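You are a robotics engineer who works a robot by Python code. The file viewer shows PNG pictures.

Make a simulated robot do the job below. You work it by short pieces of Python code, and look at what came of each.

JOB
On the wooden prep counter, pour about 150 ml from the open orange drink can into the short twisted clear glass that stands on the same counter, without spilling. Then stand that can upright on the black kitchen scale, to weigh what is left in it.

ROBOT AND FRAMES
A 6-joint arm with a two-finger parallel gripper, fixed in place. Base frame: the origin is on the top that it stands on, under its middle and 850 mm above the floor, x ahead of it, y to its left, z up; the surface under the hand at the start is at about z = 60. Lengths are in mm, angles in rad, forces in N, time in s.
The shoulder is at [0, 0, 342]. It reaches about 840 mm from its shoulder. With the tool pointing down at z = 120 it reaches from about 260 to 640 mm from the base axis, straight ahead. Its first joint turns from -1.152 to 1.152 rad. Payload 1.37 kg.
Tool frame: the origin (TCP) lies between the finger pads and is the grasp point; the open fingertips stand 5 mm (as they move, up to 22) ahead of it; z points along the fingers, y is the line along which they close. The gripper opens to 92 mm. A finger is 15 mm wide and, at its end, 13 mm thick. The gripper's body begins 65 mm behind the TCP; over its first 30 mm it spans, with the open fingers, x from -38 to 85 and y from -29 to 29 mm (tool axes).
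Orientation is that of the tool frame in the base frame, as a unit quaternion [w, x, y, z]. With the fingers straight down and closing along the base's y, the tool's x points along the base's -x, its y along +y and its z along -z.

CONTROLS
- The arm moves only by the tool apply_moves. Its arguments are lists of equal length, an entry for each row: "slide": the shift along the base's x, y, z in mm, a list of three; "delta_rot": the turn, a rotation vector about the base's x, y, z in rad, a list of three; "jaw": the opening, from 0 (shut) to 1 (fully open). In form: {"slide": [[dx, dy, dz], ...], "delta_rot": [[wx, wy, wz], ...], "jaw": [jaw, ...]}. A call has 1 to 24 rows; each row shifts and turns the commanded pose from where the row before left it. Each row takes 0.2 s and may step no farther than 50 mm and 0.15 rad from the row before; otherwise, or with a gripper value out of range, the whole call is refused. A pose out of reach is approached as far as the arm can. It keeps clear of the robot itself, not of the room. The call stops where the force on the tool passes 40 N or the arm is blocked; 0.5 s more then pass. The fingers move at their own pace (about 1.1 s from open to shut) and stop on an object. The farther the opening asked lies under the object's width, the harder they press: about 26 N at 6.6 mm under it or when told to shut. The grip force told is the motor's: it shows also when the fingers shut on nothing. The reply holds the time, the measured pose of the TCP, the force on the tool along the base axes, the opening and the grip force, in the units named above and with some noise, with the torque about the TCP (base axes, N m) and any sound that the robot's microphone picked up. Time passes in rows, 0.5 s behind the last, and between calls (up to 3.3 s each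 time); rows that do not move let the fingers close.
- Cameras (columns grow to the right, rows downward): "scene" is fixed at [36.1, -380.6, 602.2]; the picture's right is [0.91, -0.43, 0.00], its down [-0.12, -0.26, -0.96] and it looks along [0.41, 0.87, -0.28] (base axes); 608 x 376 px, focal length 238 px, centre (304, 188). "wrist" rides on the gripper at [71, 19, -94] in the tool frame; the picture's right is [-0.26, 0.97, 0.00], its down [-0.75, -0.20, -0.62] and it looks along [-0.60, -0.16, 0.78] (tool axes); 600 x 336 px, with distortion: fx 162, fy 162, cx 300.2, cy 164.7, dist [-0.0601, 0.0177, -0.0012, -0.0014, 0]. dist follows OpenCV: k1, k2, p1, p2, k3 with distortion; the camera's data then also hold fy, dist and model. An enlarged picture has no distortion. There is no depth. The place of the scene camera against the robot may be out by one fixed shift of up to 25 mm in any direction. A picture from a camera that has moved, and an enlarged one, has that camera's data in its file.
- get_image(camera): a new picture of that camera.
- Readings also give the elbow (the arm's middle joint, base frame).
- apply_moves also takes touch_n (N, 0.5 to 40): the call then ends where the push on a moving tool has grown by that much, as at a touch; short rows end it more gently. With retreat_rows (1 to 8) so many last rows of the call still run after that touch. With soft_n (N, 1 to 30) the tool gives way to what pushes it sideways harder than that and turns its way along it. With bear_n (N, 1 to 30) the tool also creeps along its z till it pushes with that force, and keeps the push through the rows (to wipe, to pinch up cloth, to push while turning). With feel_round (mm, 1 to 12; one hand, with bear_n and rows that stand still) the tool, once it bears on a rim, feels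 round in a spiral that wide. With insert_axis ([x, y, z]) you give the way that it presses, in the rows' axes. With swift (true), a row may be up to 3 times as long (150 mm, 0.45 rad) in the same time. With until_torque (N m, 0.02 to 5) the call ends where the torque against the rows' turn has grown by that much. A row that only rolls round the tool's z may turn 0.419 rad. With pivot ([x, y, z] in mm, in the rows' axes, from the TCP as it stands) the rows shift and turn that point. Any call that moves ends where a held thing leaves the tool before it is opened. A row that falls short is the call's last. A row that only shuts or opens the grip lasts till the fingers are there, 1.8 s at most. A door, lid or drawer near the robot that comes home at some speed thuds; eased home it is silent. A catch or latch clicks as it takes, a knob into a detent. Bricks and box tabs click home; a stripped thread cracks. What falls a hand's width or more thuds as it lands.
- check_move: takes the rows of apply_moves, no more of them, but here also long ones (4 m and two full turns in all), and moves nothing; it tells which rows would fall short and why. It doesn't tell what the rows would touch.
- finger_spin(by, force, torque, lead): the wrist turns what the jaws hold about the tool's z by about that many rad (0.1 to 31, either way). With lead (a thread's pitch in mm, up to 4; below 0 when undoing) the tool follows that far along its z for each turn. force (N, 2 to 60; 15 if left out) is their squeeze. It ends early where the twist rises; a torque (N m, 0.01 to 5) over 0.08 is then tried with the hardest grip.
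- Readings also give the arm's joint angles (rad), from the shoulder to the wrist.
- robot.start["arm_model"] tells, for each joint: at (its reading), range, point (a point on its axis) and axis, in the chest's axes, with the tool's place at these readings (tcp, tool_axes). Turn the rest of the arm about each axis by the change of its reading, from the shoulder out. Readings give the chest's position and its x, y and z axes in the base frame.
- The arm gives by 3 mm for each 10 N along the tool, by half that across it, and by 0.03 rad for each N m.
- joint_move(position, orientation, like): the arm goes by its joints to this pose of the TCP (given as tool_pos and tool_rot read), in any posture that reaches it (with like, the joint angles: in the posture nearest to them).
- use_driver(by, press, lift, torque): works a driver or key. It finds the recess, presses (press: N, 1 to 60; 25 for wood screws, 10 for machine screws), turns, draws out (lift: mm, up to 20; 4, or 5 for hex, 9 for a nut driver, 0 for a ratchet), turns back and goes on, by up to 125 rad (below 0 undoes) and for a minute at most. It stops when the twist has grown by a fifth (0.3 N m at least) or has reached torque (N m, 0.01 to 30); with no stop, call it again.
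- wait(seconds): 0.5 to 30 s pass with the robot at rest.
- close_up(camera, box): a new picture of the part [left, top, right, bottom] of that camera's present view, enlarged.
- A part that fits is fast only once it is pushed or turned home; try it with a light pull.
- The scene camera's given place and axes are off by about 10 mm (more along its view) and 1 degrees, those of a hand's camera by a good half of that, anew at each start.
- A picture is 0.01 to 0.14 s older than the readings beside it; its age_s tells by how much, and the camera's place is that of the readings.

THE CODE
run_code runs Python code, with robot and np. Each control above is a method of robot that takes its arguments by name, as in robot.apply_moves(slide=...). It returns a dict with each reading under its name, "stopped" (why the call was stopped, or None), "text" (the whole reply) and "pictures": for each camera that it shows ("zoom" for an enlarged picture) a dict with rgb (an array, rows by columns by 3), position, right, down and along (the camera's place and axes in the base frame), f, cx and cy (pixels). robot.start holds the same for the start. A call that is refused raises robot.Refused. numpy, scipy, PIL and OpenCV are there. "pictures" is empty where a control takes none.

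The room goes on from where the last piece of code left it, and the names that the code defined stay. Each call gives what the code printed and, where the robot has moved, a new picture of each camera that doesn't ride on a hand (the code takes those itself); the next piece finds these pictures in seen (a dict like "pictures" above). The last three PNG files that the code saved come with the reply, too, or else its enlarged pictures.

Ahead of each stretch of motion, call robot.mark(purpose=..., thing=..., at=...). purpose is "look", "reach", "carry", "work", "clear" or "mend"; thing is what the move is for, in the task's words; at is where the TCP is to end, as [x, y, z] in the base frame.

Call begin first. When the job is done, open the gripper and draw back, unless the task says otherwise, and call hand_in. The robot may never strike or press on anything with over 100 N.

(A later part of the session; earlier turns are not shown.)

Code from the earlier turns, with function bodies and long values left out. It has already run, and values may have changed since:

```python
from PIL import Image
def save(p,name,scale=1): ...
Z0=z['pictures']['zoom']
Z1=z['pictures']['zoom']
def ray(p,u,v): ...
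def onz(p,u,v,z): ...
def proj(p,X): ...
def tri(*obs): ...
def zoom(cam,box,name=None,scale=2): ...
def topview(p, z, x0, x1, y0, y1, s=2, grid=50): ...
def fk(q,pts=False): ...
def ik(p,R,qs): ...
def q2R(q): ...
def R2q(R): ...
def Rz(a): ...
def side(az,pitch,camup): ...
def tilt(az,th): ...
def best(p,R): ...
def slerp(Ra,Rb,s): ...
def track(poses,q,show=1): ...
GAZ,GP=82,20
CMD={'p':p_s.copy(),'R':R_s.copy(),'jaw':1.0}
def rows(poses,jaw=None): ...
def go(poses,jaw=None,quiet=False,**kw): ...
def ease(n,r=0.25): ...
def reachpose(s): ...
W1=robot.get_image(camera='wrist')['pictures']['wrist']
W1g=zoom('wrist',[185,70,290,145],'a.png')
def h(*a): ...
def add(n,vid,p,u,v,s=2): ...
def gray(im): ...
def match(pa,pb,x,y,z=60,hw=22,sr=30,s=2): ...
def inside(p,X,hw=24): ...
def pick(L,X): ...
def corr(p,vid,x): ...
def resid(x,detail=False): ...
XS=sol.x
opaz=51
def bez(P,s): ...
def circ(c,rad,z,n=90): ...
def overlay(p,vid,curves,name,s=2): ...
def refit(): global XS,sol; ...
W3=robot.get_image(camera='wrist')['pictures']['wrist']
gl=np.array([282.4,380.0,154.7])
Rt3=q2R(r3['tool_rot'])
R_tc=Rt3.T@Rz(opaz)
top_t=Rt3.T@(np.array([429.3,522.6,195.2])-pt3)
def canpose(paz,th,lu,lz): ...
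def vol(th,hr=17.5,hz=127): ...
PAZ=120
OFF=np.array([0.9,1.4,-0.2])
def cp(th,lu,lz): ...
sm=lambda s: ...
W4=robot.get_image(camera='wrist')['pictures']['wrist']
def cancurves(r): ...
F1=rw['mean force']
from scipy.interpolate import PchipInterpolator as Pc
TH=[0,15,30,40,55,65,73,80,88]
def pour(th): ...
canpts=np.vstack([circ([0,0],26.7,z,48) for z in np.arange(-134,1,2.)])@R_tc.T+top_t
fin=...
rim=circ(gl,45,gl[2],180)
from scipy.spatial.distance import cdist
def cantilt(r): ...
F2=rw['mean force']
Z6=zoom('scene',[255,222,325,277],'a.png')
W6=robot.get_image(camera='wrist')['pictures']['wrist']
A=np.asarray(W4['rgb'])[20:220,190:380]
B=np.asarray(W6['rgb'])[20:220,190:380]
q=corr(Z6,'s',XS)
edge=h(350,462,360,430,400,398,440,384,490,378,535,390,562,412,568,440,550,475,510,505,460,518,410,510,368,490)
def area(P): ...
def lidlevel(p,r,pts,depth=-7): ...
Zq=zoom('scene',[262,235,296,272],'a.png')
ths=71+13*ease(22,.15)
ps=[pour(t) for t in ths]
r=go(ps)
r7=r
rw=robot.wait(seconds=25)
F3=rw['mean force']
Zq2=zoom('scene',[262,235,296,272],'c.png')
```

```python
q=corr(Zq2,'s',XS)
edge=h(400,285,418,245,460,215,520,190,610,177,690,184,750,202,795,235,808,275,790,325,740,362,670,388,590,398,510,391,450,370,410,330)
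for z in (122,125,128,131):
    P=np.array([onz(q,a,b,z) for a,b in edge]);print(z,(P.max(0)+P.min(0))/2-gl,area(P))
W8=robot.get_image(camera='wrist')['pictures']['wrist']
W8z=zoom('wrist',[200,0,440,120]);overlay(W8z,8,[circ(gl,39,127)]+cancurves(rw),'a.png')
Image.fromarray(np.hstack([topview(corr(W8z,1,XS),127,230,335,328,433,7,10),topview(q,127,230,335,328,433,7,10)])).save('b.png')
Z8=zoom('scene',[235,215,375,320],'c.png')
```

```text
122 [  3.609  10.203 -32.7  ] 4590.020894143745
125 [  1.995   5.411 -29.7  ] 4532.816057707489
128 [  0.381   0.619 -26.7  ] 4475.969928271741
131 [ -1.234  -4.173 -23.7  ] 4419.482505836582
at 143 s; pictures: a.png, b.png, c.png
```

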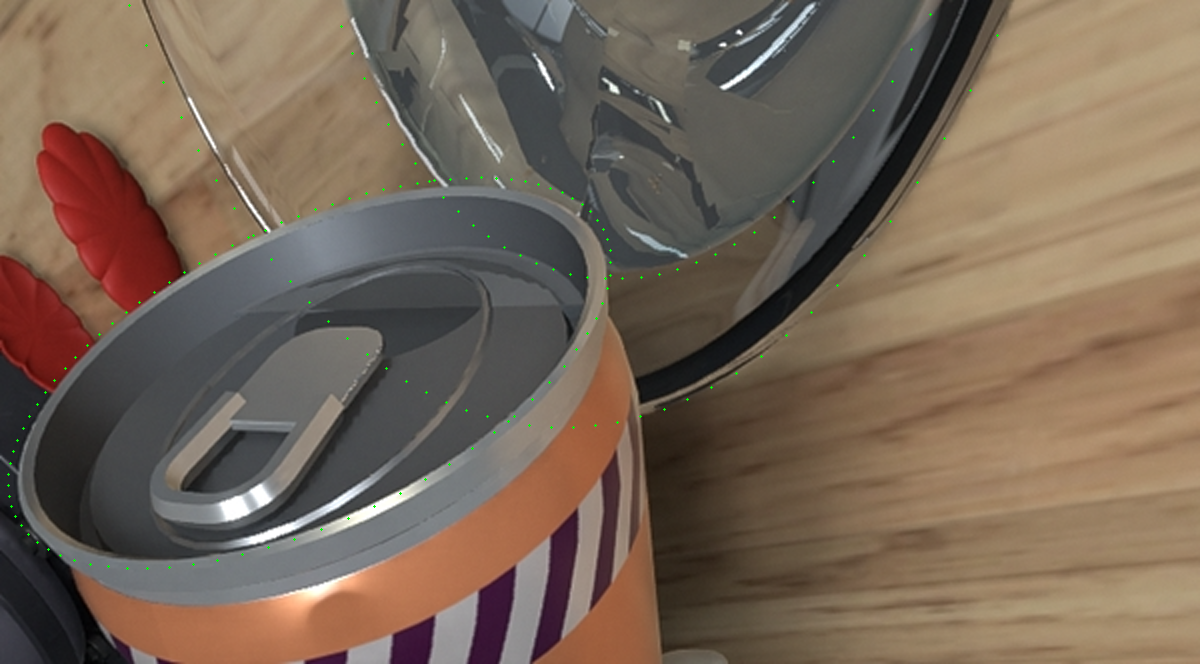

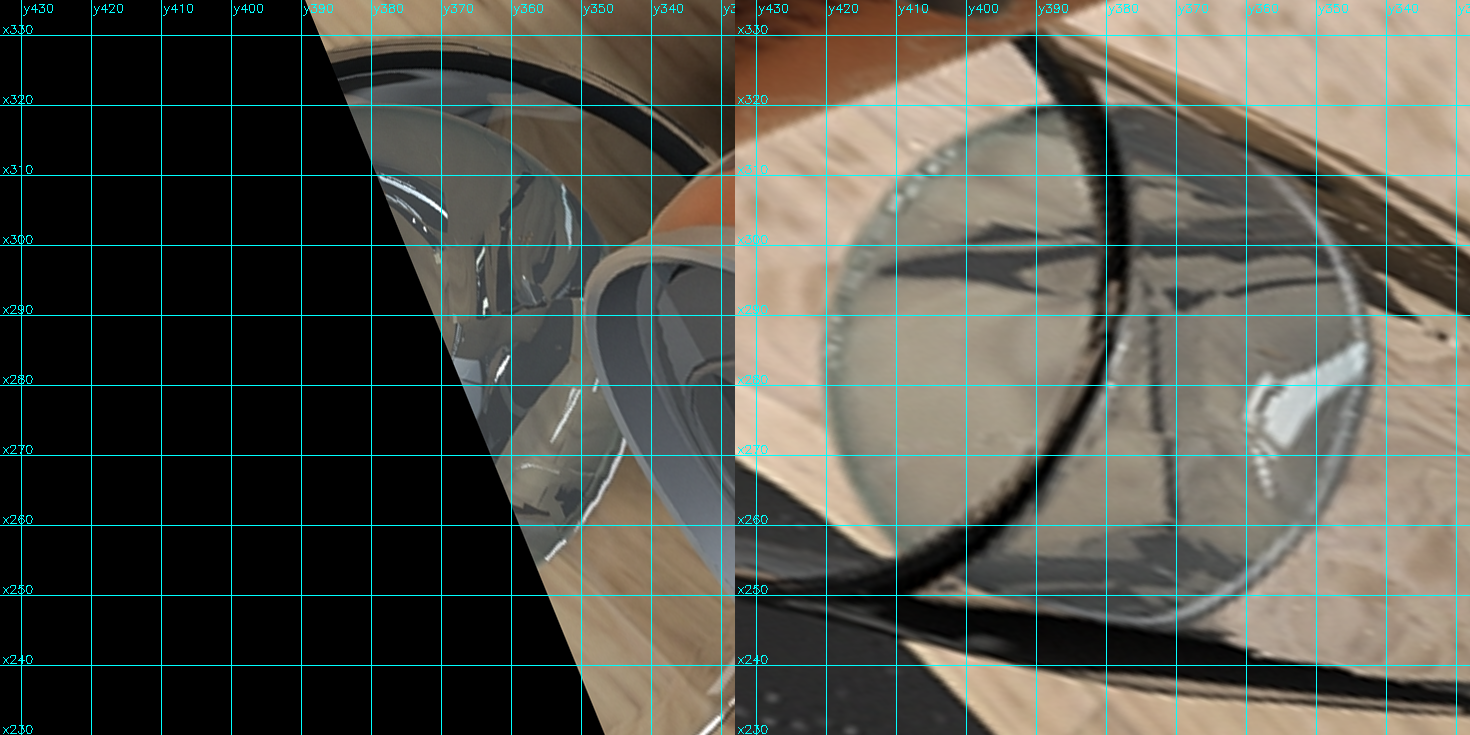

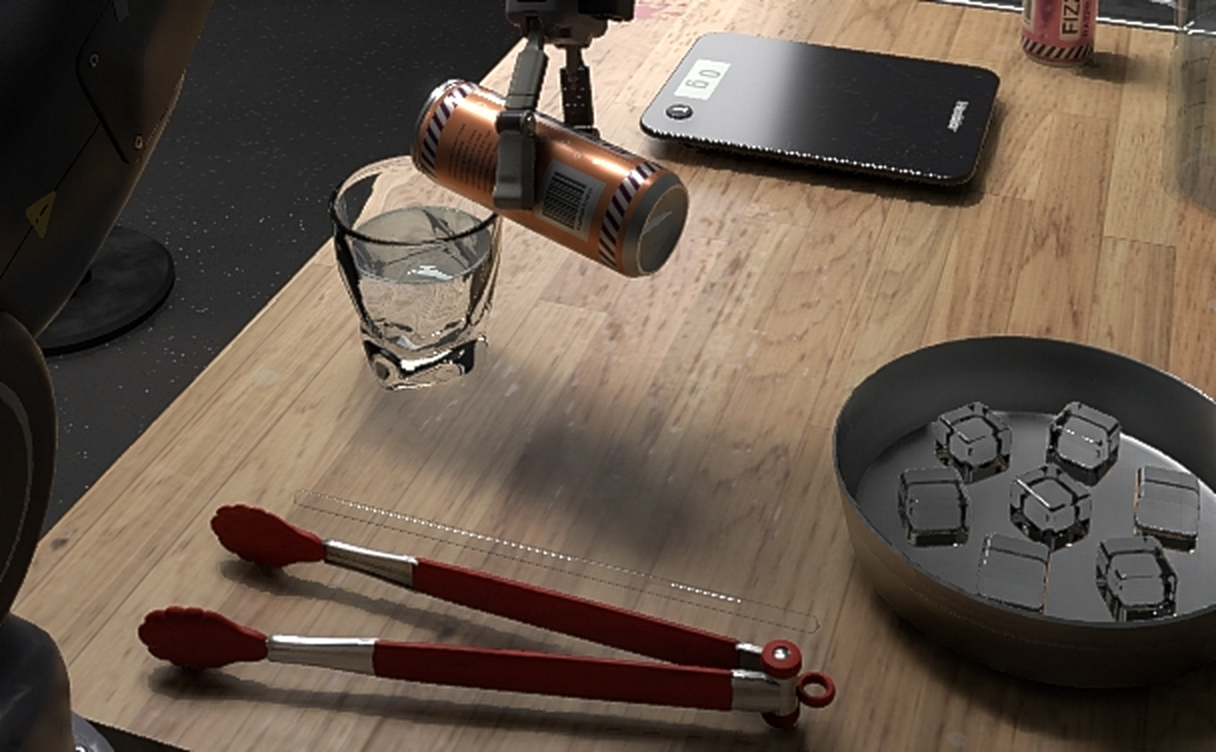

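```python
SAZ=54
Rsc=Rz(SAZ-GAZ)@Rt3
place=np.array([611.,497.,145.5]);above=place+[0,0,14]
N=24;tt=np.arange(1,N+1)/N
def prof(t0,t1,r=.3):
    t=np.linspace(0,1,2001);v=np.minimum(1,np.minimum(t,1-t)/r);s=np.cumsum(v);s/=s[-1]
    return np.interp((tt-t0)/(t1-t0),t,s)
thp=84*(1-prof(0,.72,.27));yw=prof(.17,1,.27);mv=prof(.1,1,.35)
yaw_end=(opaz+SAZ-GAZ)-PAZ
pE=pour(0)[0];d=above+OFF-pE
ps=[]
for t_,y_,m_ in zip(thp,yw,mv):
    p,R=pour(t_)
    ps.append((p+bez([[0,0,0],[130,-10,50],d+[-30,-25,50],d],m_),Rz(yaw_end*y_)@R))
a=rows(ps);print(np.linalg.norm(a['slide'],axis=1).round(),np.linalg.norm(a['delta_rot'],axis=1))
for p,R in ps:
    p=p-OFF;print('can',round(cdist(canpts@R.T+p,rim).min()),'fin',round(cdist(fin@R.T+p,rim).min()),'low',round((canpts@R.T+p)[:,2].min()),end=' | ')
print()
Q=track(ps+[(place+OFF-[0,0,4],Rsc)],np.array(r7['joint angles']),1)
print(robot.check_move(**a)['text'])
print(robot.check_move(**rows(ps[1::2]+[(place+OFF-[0,0,5],Rsc)]))['text'])
```

```text
[ 1.  2.  2.  4.  8. 11. 15. 19. 23. 28. 30. 30. 30. 29. 28. 26. 24. 19.
 14. 11.  7.  5.  3.  1.] [0.013 0.037 0.062 0.087 0.111 0.12  0.128 0.138 0.151 0.163 0.164 0.164
 0.163 0.15  0.135 0.125 0.118 0.116 0.115 0.097 0.076 0.054 0.032 0.011]
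can 14 fin 36 low 156 | can 13 fin 35 low 152 | can 13 fin 33 low 146 | can 15 fin 32 low 139 | can 18 fin 35 low 132 | can 26 fin 40 low 128 | can 37 fin 49 low 126 | can 51 fin 60 low 126 | can 67 fin 69 low 129 | can 85 fin 81 low 134 | can 103 fin 96 low 137 | can 121 fin 114 low 138 | can 143 fin 135 low 138 | can 166 fin 159 low 137 | can 190 fin 178 low 134 | can 213 fin 194 low 129 | can 233 fin 202 low 122 | can 248 fin 208 low 116 | can 259 fin 206 low 109 | can 266 fin 205 low 103 | can 271 fin 205 low 99 | can 275 fin 205 low 95 | can 276 fin 205 low 93 | can 277 fin 205 low 93 | 
0 [325. 309. 190.] [-0.8   0.99  1.28 -0.1   1.43  1.76] err0.0 wrist [383. 396. 354.] elbow [220. 228. 513.]
1 [326. 308. 188.] [-0.79  0.99  1.3  -0.08  1.41  1.73] err0.0 wrist [386. 390. 353.] elbow [222. 225. 514.]
2 [326. 309. 186.] [-0.77  0.98  1.31 -0.03  1.38  1.68] err0.0 wrist [392. 382. 353.] elbow [226. 220. 516.]
3 [330. 309. 184.] [-0.74  0.98  1.31  0.03  1.36  1.6 ] err0.0 wrist [403. 369. 354.] elbow [232. 213. 517.]
4 [338. 309. 183.] [-0.7   0.99  1.3   0.11  1.35  1.5 ] err0.0 wrist [420. 352. 353.] elbow [242. 203. 515.]
5 [349. 310. 184.] [-0.65  1.    1.27  0.2   1.36  1.41] err0.0 wrist [442. 333. 353.] elbow [254. 191. 510.]
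6 [363. 313. 187.] [-0.59  1.02  1.22  0.3   1.39  1.34] err0.0 wrist [465. 314. 352.] elbow [267. 180. 503.]
7 [380. 319. 192.] [-0.54  1.05  1.16  0.41  1.42  1.29] err0.0 wrist [489. 295. 350.] elbow [280. 168. 493.]
8 [401. 329. 197.] [-0.5   1.09  1.08  0.54  1.44  1.28] err0.0 wrist [511. 277. 348.] elbow [292. 158. 481.]
9 [425. 342. 204.] [-0.46  1.13  1.    0.67  1.45  1.28] err0.0 wrist [531. 261. 344.] elbow [303. 148. 468.]
10 [451. 357. 208.] [-0.43  1.17  0.93  0.81  1.43  1.29] err0.0 wrist [547. 248. 337.] elbow [312. 141. 453.]
11 [476. 372. 210.] [-0.4   1.22  0.86  0.95  1.38  1.28] err0.0 wrist [558. 239. 325.] elbow [319. 137. 437.]
12 [500. 389. 209.] [-0.4   1.27  0.82  1.09  1.31  1.25] err0.0 wrist [564. 235. 309.] elbow [324. 135. 421.]
13 [523. 407. 206.] [-0.4   1.31  0.78  1.23  1.23  1.22] err0.0 wrist [566. 238. 292.] elbow [327. 137. 406.]
14 [544. 425. 202.] [-0.41  1.35  0.74  1.34  1.13  1.2 ] err0.0 wrist [564. 248. 278.] elbow [327. 143. 391.]
15 [562. 443. 196.] [-0.44  1.39  0.7   1.44  1.02  1.19] err0.0 wrist [560. 262. 265.] elbow [325. 151. 377.]
16 [578. 460. 189.] [-0.47  1.42  0.65  1.52  0.89  1.19] err0.0 wrist [554. 279. 255.] elbow [321. 162. 365.]
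17 [589. 474. 182.] [-0.5   1.44  0.64  1.59  0.76  1.19] err0.0 wrist [545. 297. 248.] elbow [316. 172. 359.]
18 [598. 484. 176.] [-0.53  1.44  0.65  1.7   0.64  1.14] err0.0 wrist [533. 313. 242.] elbow [310. 182. 357.]
19 [604. 490. 170.] [-0.56  1.45  0.66  1.82  0.53  1.08] err0.0 wrist [523. 327. 236.] elbow [305. 190. 355.]
20 [608. 494. 165.] [-0.58  1.46  0.67  1.93  0.46  1.01] err0.0 wrist [515. 337. 231.] elbow [301. 197. 353.]
21 [610. 497. 162.] [-0.6   1.46  0.67  2.03  0.41  0.94] err0.0 wrist [509. 345. 228.] elbow [298. 202. 351.]
22 [611. 498. 160.] [-0.61  1.47  0.67  2.1   0.38  0.89] err0.0 wrist [505. 350. 226.] elbow [296. 205. 350.]
23 [612. 498. 159.] [-0.61  1.47  0.67  2.12  0.37  0.87] err0.0 wrist [504. 351. 225.] elbow [295. 205. 349.]
24 [612. 498. 141.] [-0.61  1.52  0.61  2.12  0.37  0.87] err0.0 wrist [504. 351. 207.] elbow [295. 205. 331.]
every row is in reach
every row is in reach
at 143 s; pictures: scene
```

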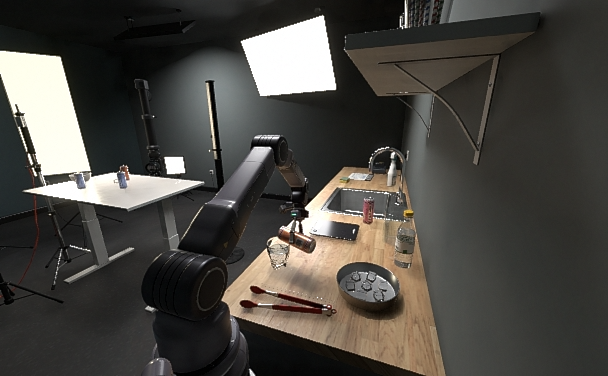

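```python
q1=corr(W1,1,XS);tall=onz(q1,975/2,455/2,63);bot=onz(q1,868/2,572/2,66);print('tall',tall,'bottle',bot)
thp=84*(1-prof(0,.84,.18));yw=prof(.1,1,.2);mv=prof(.13,1,.35)
ps=[]
for t_,y_,m_ in zip(thp,yw,mv):
    p,R=pour(t_)
    ps.append((p+bez([[0,0,0],[105,0,55],d+[-35,-25,50],d],m_),Rz(yaw_end*y_)@R))
a=rows(ps);mr=np.linalg.norm(a['delta_rot'],axis=1).max();print(np.linalg.norm(a['slide'],axis=1).max(),mr,thp.round())
cl=[min(cdist(canpts@R.T+p-OFF,rim).min(),cdist(fin@R.T+p-OFF,rim).min()) for p,R in ps];print(np.round(cl))
Q=track(ps,np.array(r7['joint angles']),0);Wr=np.array([fk(q,True)[2][5] for q in Q])
dm=[np.linalg.norm(Wr[:,:2]-o[:2],axis=1).min() for o in (tall,bot)];print(dm)
ck=robot.check_move(**a)['text'];print(ck)
assert mr<.15 and min(cl)>10 and min(dm)>140 and 'every row is in reach' in ck
robot.mark(purpose='carry',thing='orange drink can to the black kitchen scale',at=[float(v) for v in place])
r=go(ps);r9=r;print('tilt',cantilt(r))
W9=robot.get_image(camera='wrist')['pictures']['wrist'];overlay(W9,9,cancurves(r),'w.png')
Z9=zoom('scene',[295,190,375,250]);overlay(Z9,'s',cancurves(r),'a.png')
A=np.asarray(W3['rgb'])[20:220,190:380];B=np.asarray(W9['rgb'])[20:220,190:380]
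Image.fromarray(np.hstack([A,B]).astype(np.uint8)).resize((1520,800),Image.LANCZOS).save('b.png')
```

```text
tall [811.668 304.461  63.   ] bottle [704.939 170.44   66.   ]
31.198062297723144 0.13212673835863872 [83. 81. 78. 73. 68. 63. 58. 53. 47. 42. 37. 32. 27. 22. 17. 12.  7.  3.
  1.  0.  0.  0.  0.  0.]
[ 14.  13.  13.  13.  15.  20.  29.  40.  52.  63.  75.  92. 113. 137.
 163. 182. 194. 201. 203. 204. 204. 204. 204. 205.]
[np.float64(267.9944775348026), np.float64(188.6991534201428)]
every row is in reach
t: 148.5
tool_pos: [611.6, 496.8, 158.8]
tool_rot: [-0.26, 0.728, 0.372, 0.514]
ft_force: [-0.1, 0.2, -0.9]
ft_torque: [-0.02, -0.01, -0.02]
width: 49.9
grip_force: 14.2
joint angles: [-0.607, 1.459, 0.0, 0.686, 2.147, 0.375, 0.841]
elbow: [296.9, 205.0, 355.2]
joints allow a turn about the tool's z of: [2.094, -3.84]
chest position: [0.2, -0.2, 342.4]
chest axes: [[1.0, 0.0, 0.0], [0.0, 1.0, 0.0], [0.0, 0.0, 1.0]]
stopped None pos err [-0.3 -1.6 -0.5] rot err [ 0.001 -0.003  0.003]
tilt 0.18501457314967953
at 148 s; pictures: scene, w.png, a.png, b.png
```

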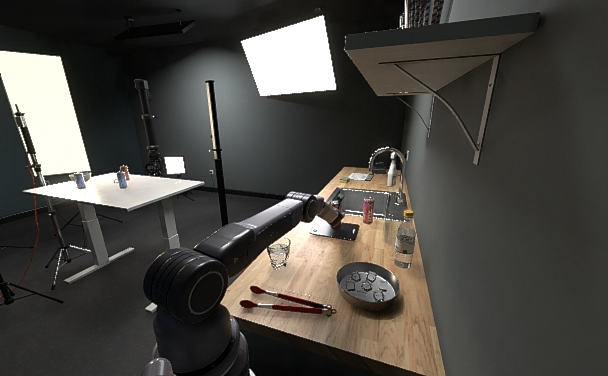

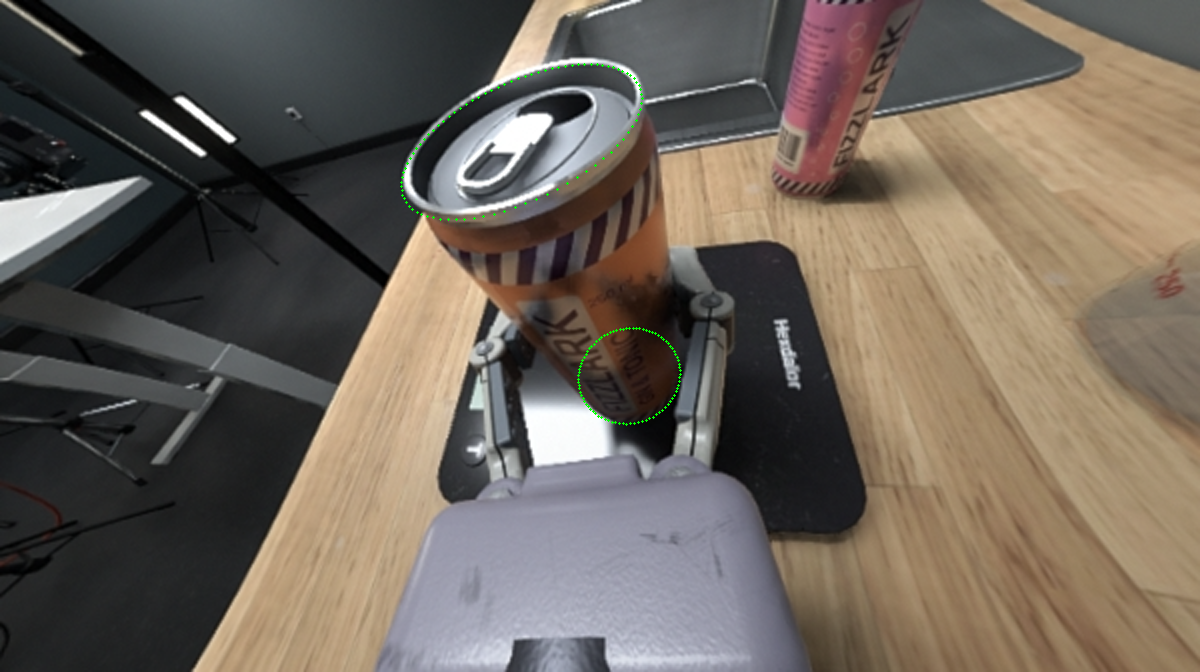

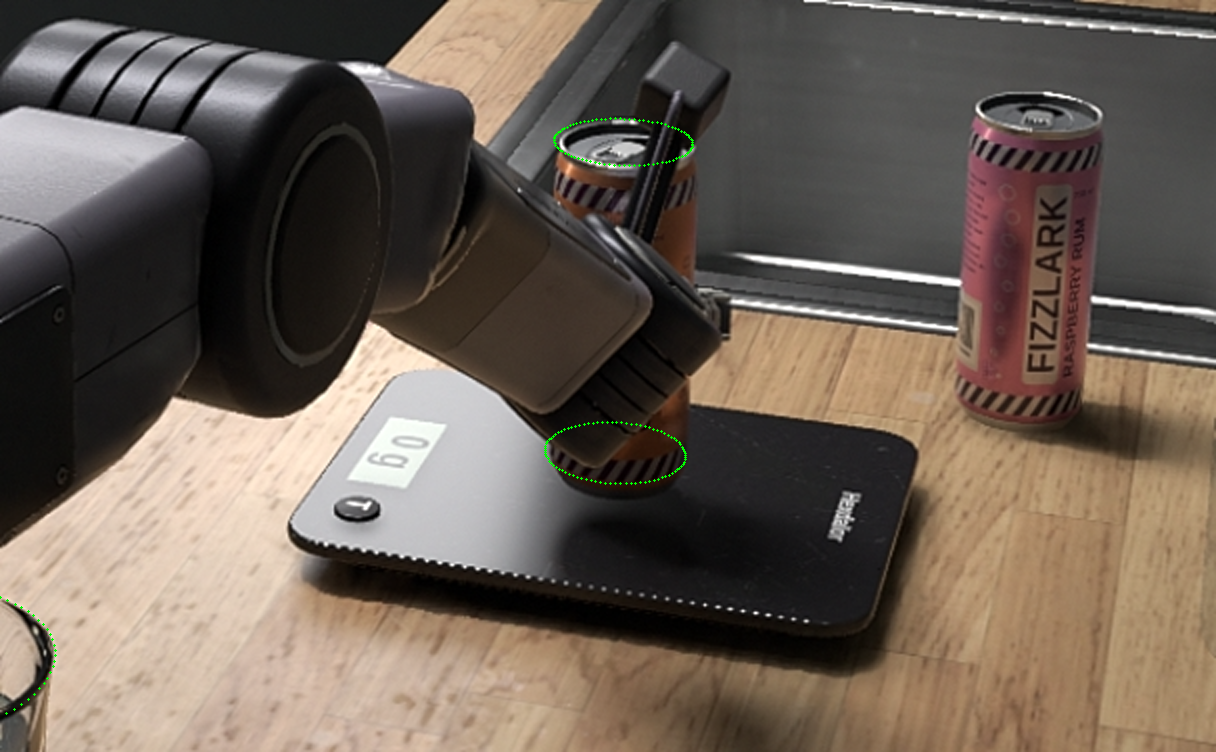

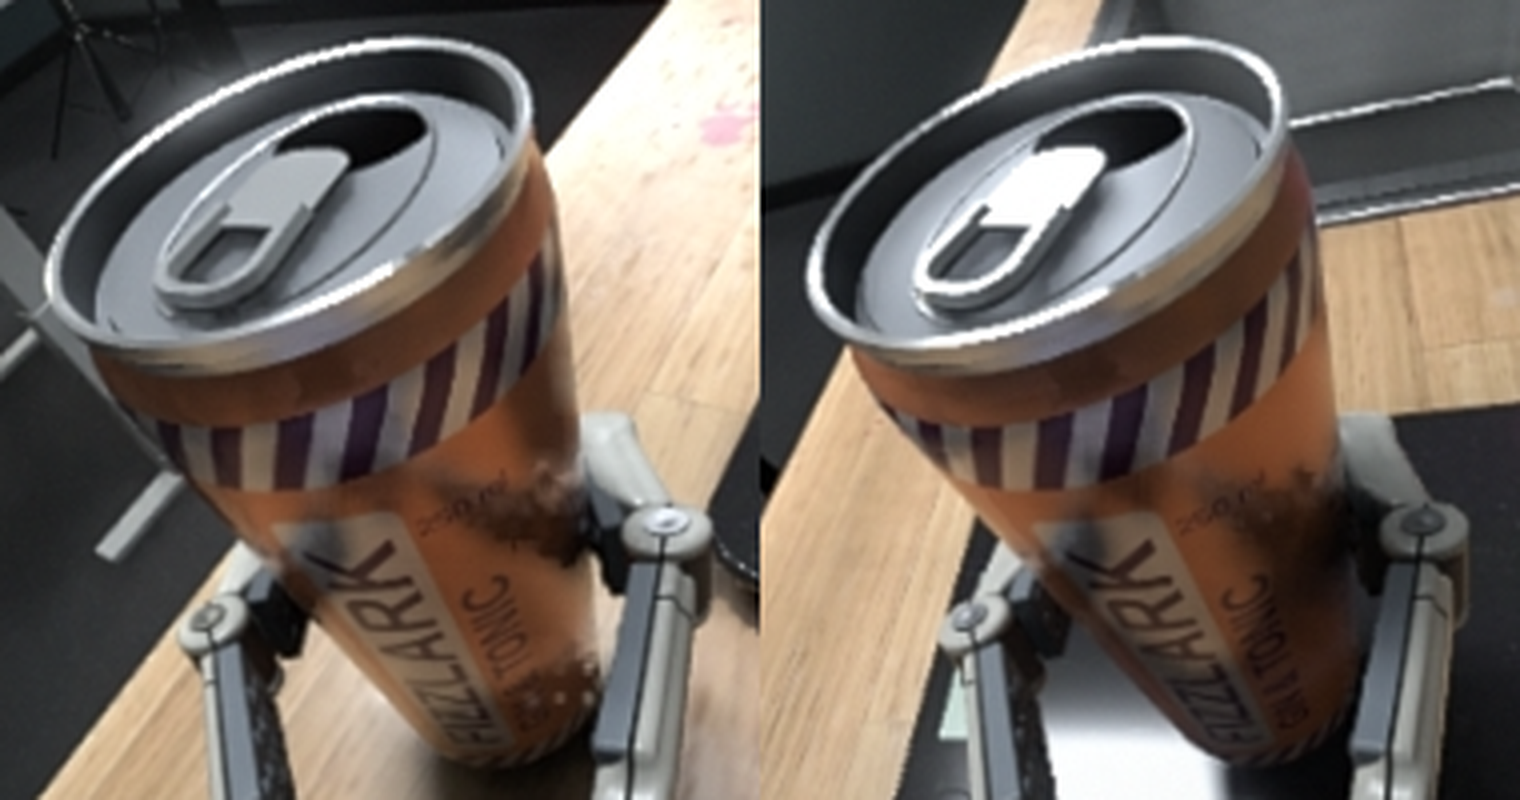

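```python
dz=np.cumsum([2,3,3,2,1,1,1,1,1,1,1]);pa,Ra=CMD['p'].copy(),CMD['R'].copy()
robot.mark(purpose='carry',thing='orange drink can onto the black kitchen scale',at=[float(v) for v in place])
r=go([(pa-[0,0,z],Ra) for z in dz],touch_n=2.0);r10=r;print('tilt',cantilt(r))
Z10=zoom('scene',[300,200,365,245],'a.png')
W10=robot.get_image(camera='wrist')['pictures']['wrist'];overlay(W10,9,cancurves(r),'w.png')
```

```text
t: 150.9
tool_pos: [610.8, 496.7, 147.2]
tool_rot: [-0.26, 0.728, 0.372, 0.514]
ft_force: [-0.4, -0.7, 0.8]
ft_torque: [0.02, 0.01, 0.03]
width: 49.9
grip_force: 14.9
joint angles: [-0.607, 1.497, 0.0, 0.644, 2.142, 0.374, 0.846]
elbow: [294.7, 206.6, 338.6]
joints allow a turn about the tool's z of: [2.094, -3.84]
chest position: [0.2, -0.2, 342.4]
chest axes: [[1.0, 0.0, 0.0], [0.0, 1.0, 0.0], [0.0, 0.0, 1.0]]
stopped in row 10: the force on the tool changed by as much as was asked; the commanded pose now lies on the row's line, as far along as the tool got
stopped stopped in row 10: the force on the tool changed by as much as was asked; the commanded pose now lies on the row's line, as far along as the tool got pos err [-1.1 -1.7  4.9] rot err [ 0.001 -0.003  0.003]
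tilt 0.18501457314967953
at 151 s; pictures: scene, a.png, w.png
```

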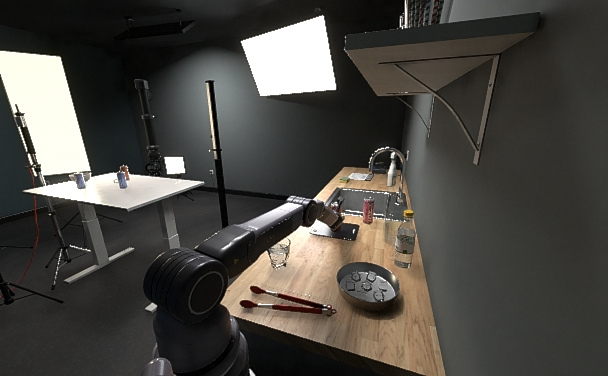

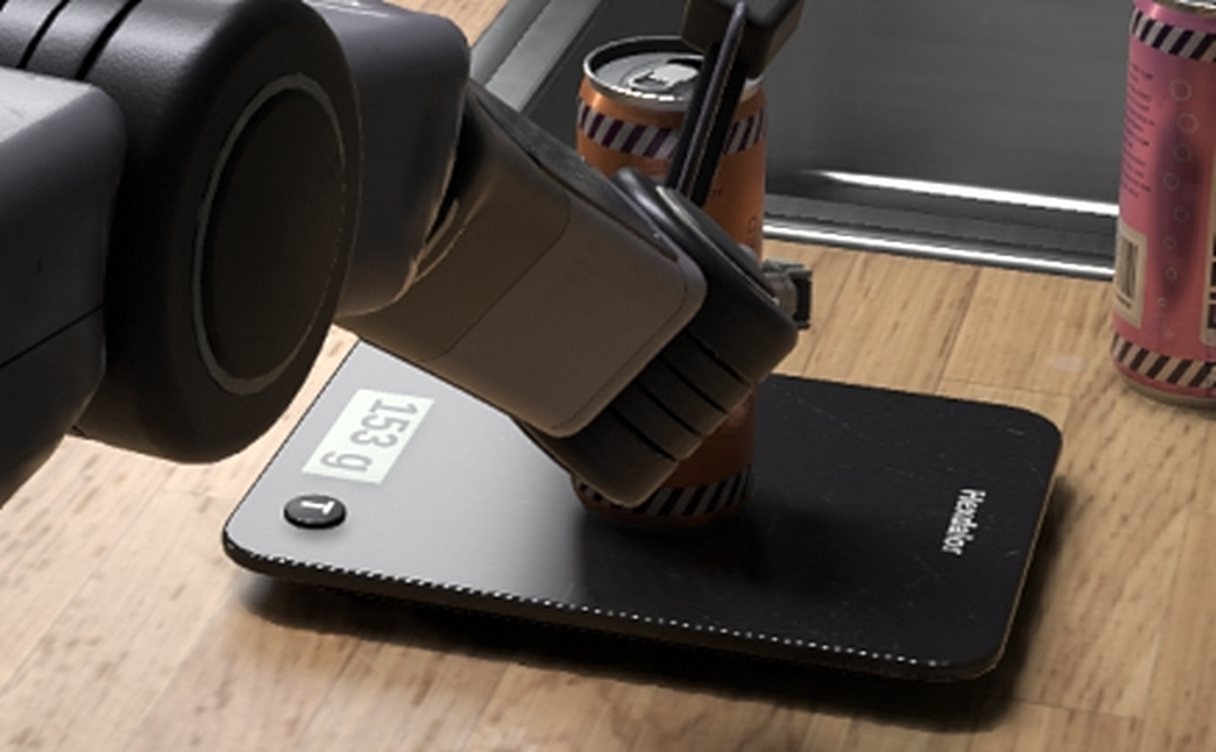

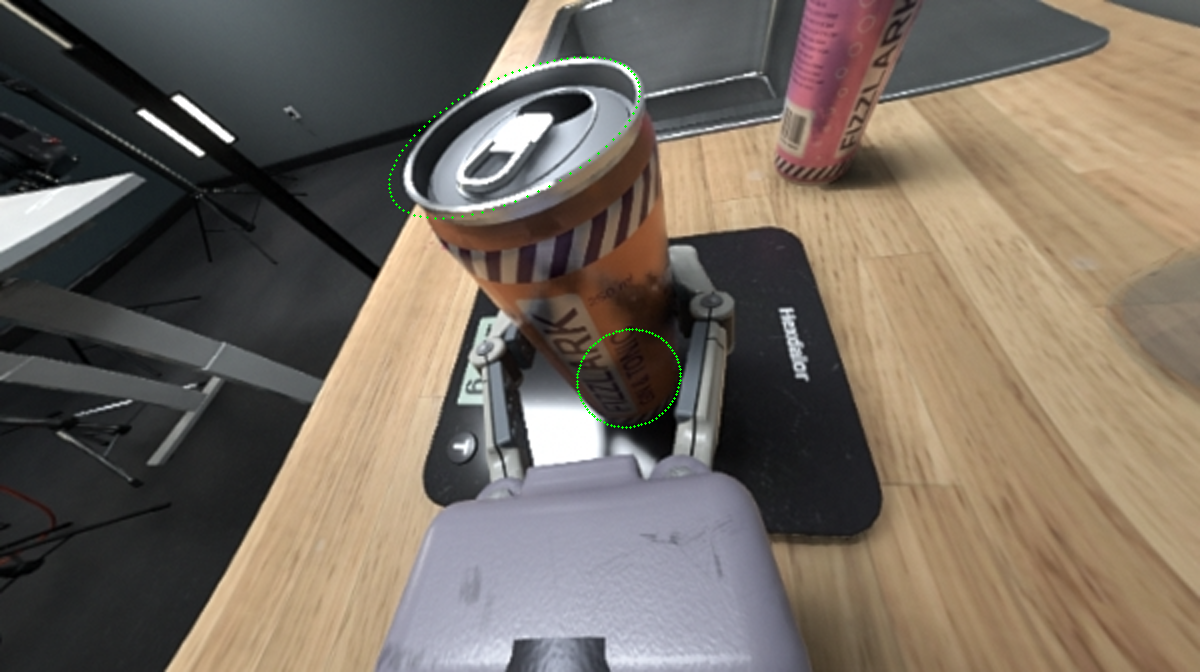

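```python
CMD['p']=np.array(r10['tool_pos'])+OFF;pa,Ra=CMD['p'].copy(),CMD['R'].copy();zt=Ra[:,2]
end=pa-130*zt+[0,0,55]
ps=[(pa,Ra)]+[(bez([pa,pa-90*zt,end],s),Ra) for s in ease(8,.3)]
Q=track(ps,np.array(r10['joint angles']),4)
ck=robot.check_move(**rows(ps,1.0))['text'];print(ck);assert 'every row is in reach' in ck
robot.mark(purpose='clear',thing='orange drink can',at=[float(v) for v in end])
r=go(ps,1.0)
Z11=zoom('scene',[230,170,430,330],'a.png')
W11=robot.get_image(camera='wrist')['pictures']['wrist'];save(W11,'w.png',2)
u,v=proj(corr(W11,1,XS),[590,535,120])[0]
W11z=zoom('wrist',[int(u-75),max(0,int(v-55)),int(u+75),int(v+45)],'b.png')
```

```text
0 [612. 498. 147.] [-0.61  1.5   0.64  2.13  0.37  0.86] err0.0 wrist [504. 351. 213.] elbow [295. 205. 338.]
4 [569. 439. 187.] [-0.57  1.18  1.27  2.5   0.61  0.41] err0.0 wrist [461. 292. 253.] elbow [290. 184. 451.]
8 [539. 399. 246.] [-0.53  0.96  1.56  2.5   0.68  0.38] err0.0 wrist [432. 252. 312.] elbow [269. 157. 523.]
every row is in reach
t: 154.0
tool_pos: [541.6, 398.2, 245.3]
tool_rot: [-0.259, 0.729, 0.372, 0.514]
ft_force: [0.5, 0.7, 0.6]
ft_torque: [-0.01, 0.03, -0.03]
width: 91.9
grip_force: 0.0
joint angles: [-0.524, 0.962, 0.0, 1.56, 2.496, 0.684, 0.377]
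elbow: [271.8, 158.7, 522.9]
joints allow a turn about the tool's z of: [2.618, -3.316]
chest position: [0.2, -0.2, 342.4]
chest axes: [[1.0, 0.0, 0.0], [0.0, 1.0, 0.0], [0.0, 0.0, 1.0]]
stopped None pos err [ 2.185 -1.227 -0.728] rot err [-0.001 -0.003  0.001]
at 154 s; pictures: scene, a.png, w.png, b.png
```

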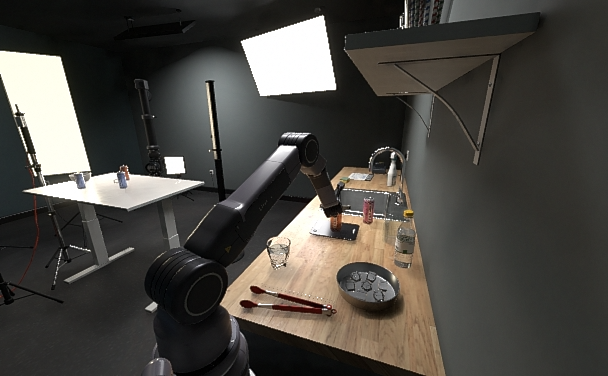

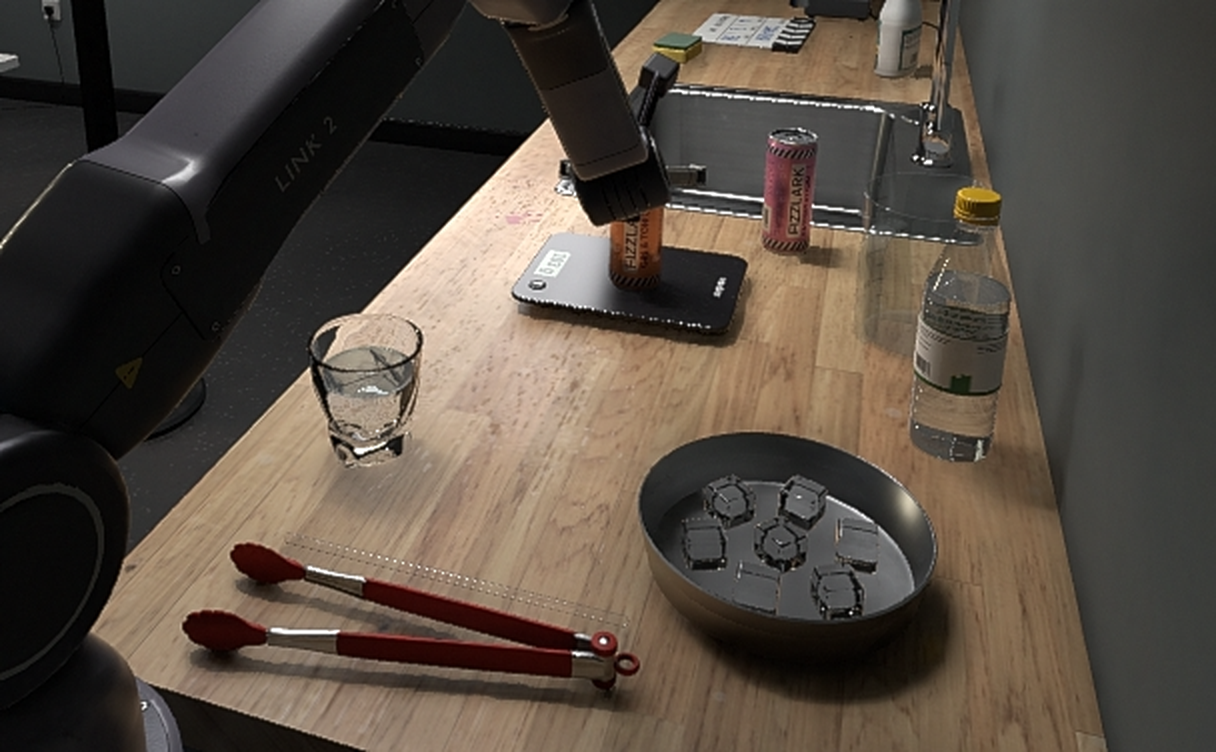

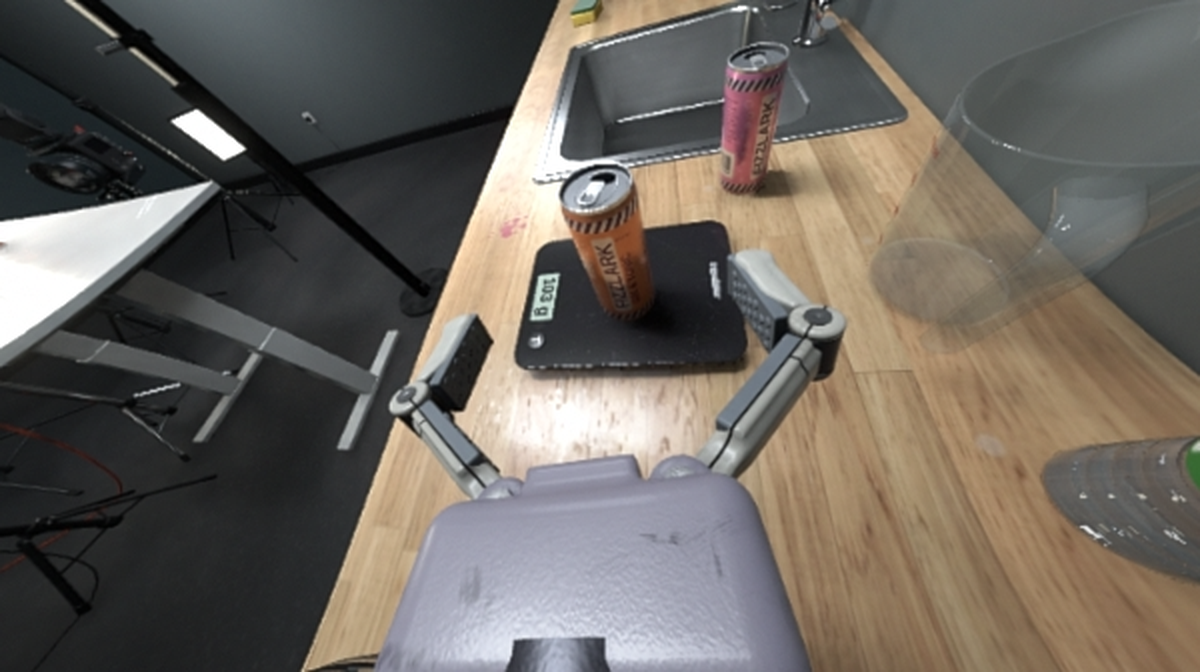

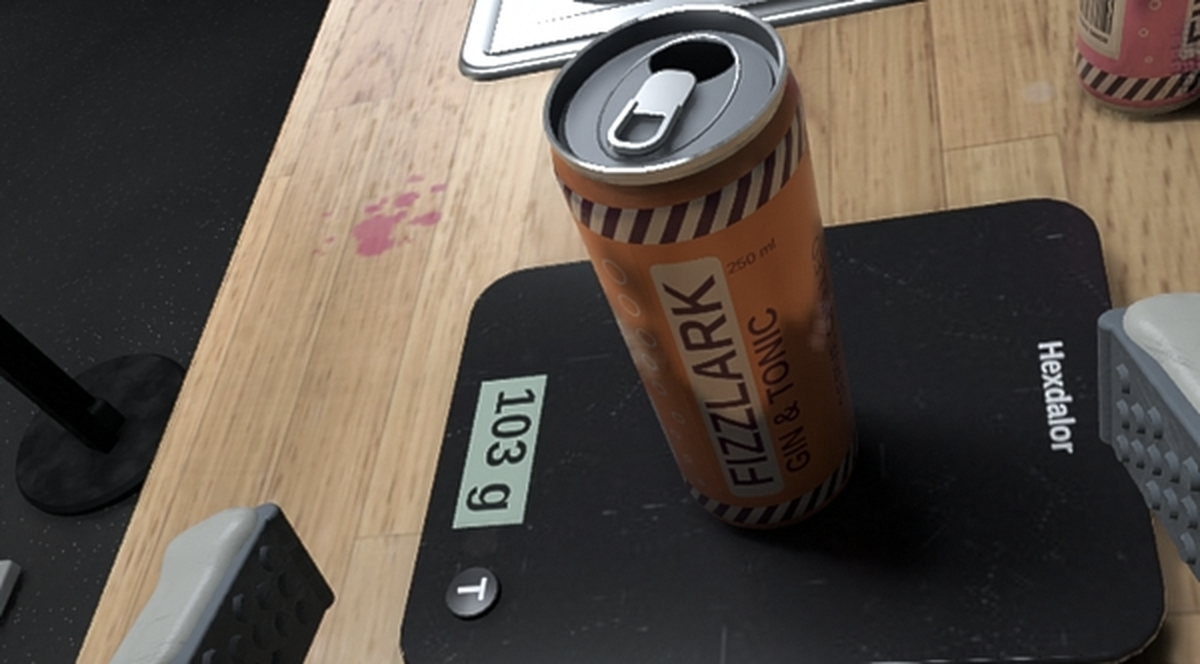

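```python
Z1b=zoom('scene',[250,200,350,280])
top=np.hstack([Z0['rgb'],Z11['rgb']]);botm=np.hstack([Z1['rgb'],Z1b['rgb']])
Image.fromarray(np.vstack([top,botm]).astype(np.uint8)).resize((1824,1128),Image.LANCZOS).save('a.png')
```

```text
at 154 s; pictures: a.png
```

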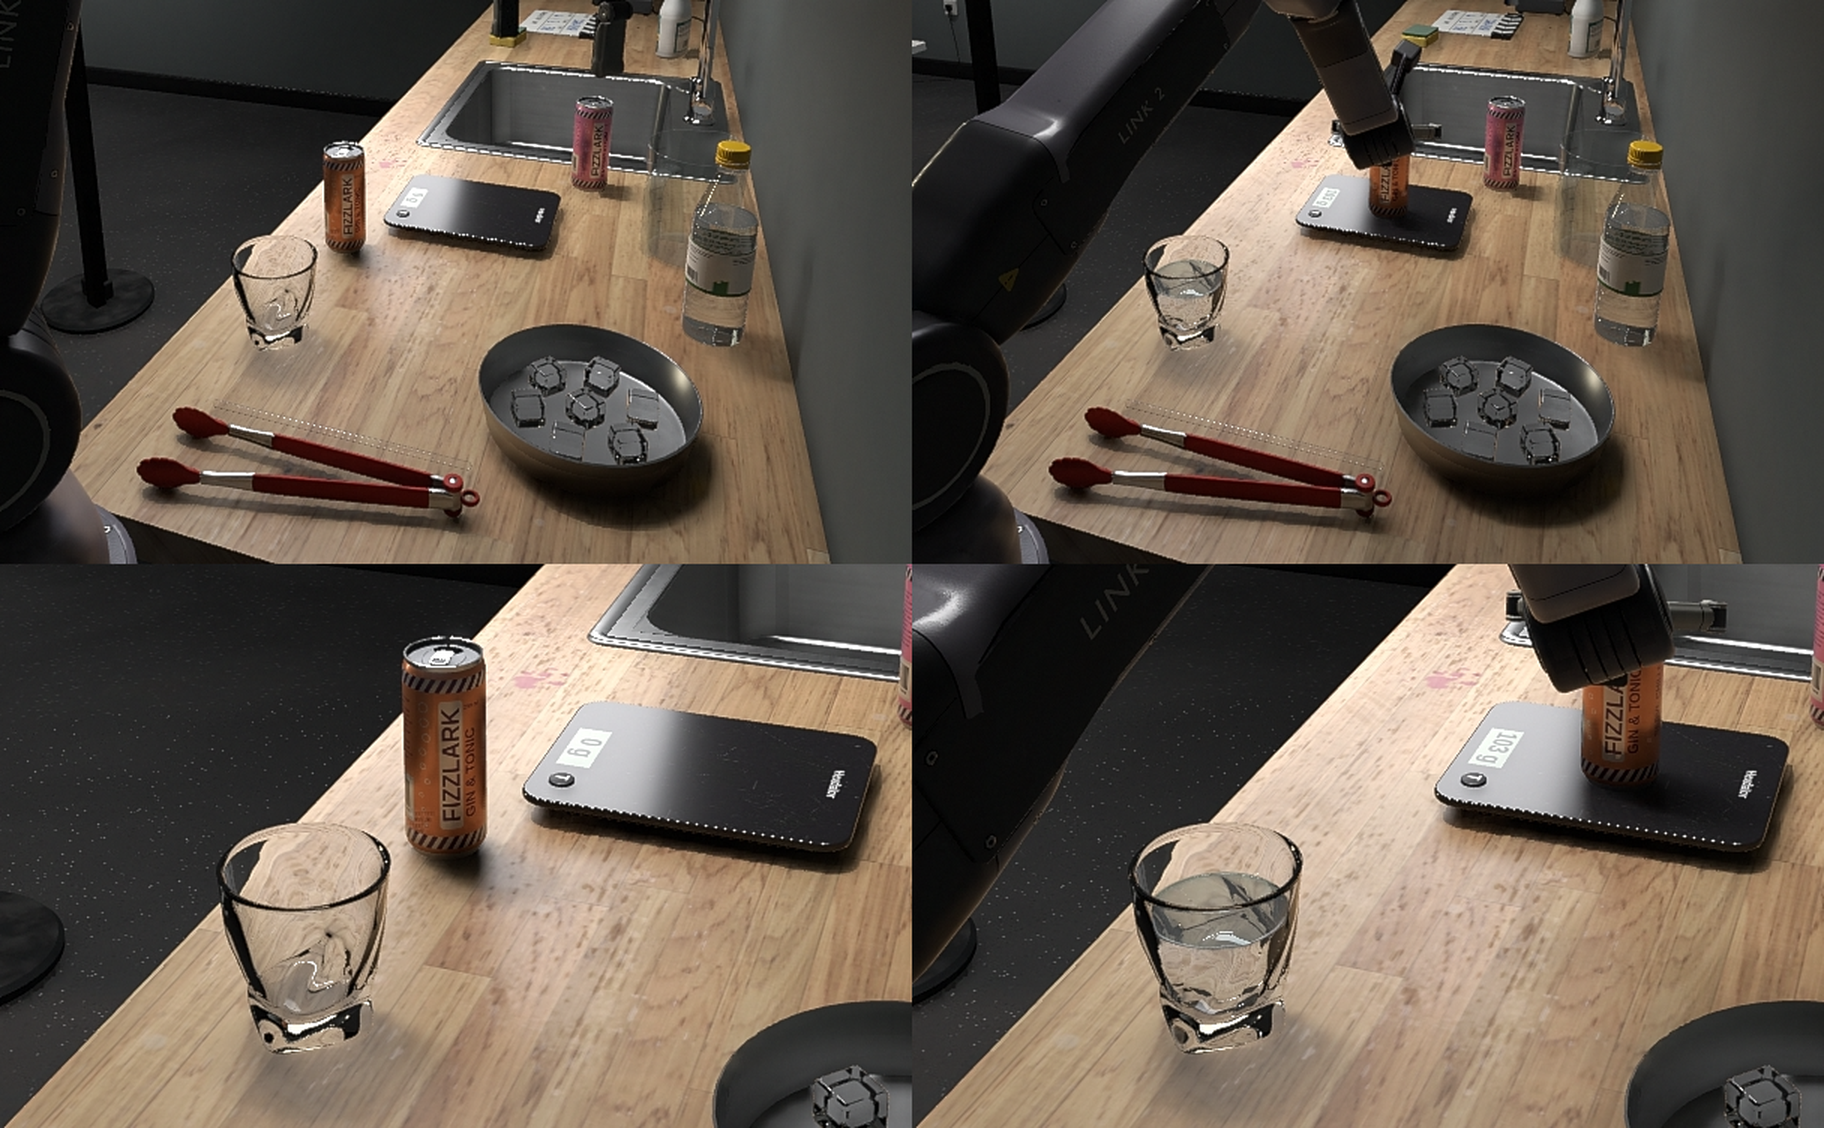

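Request:
hand_in()

```text
Handed in.
```

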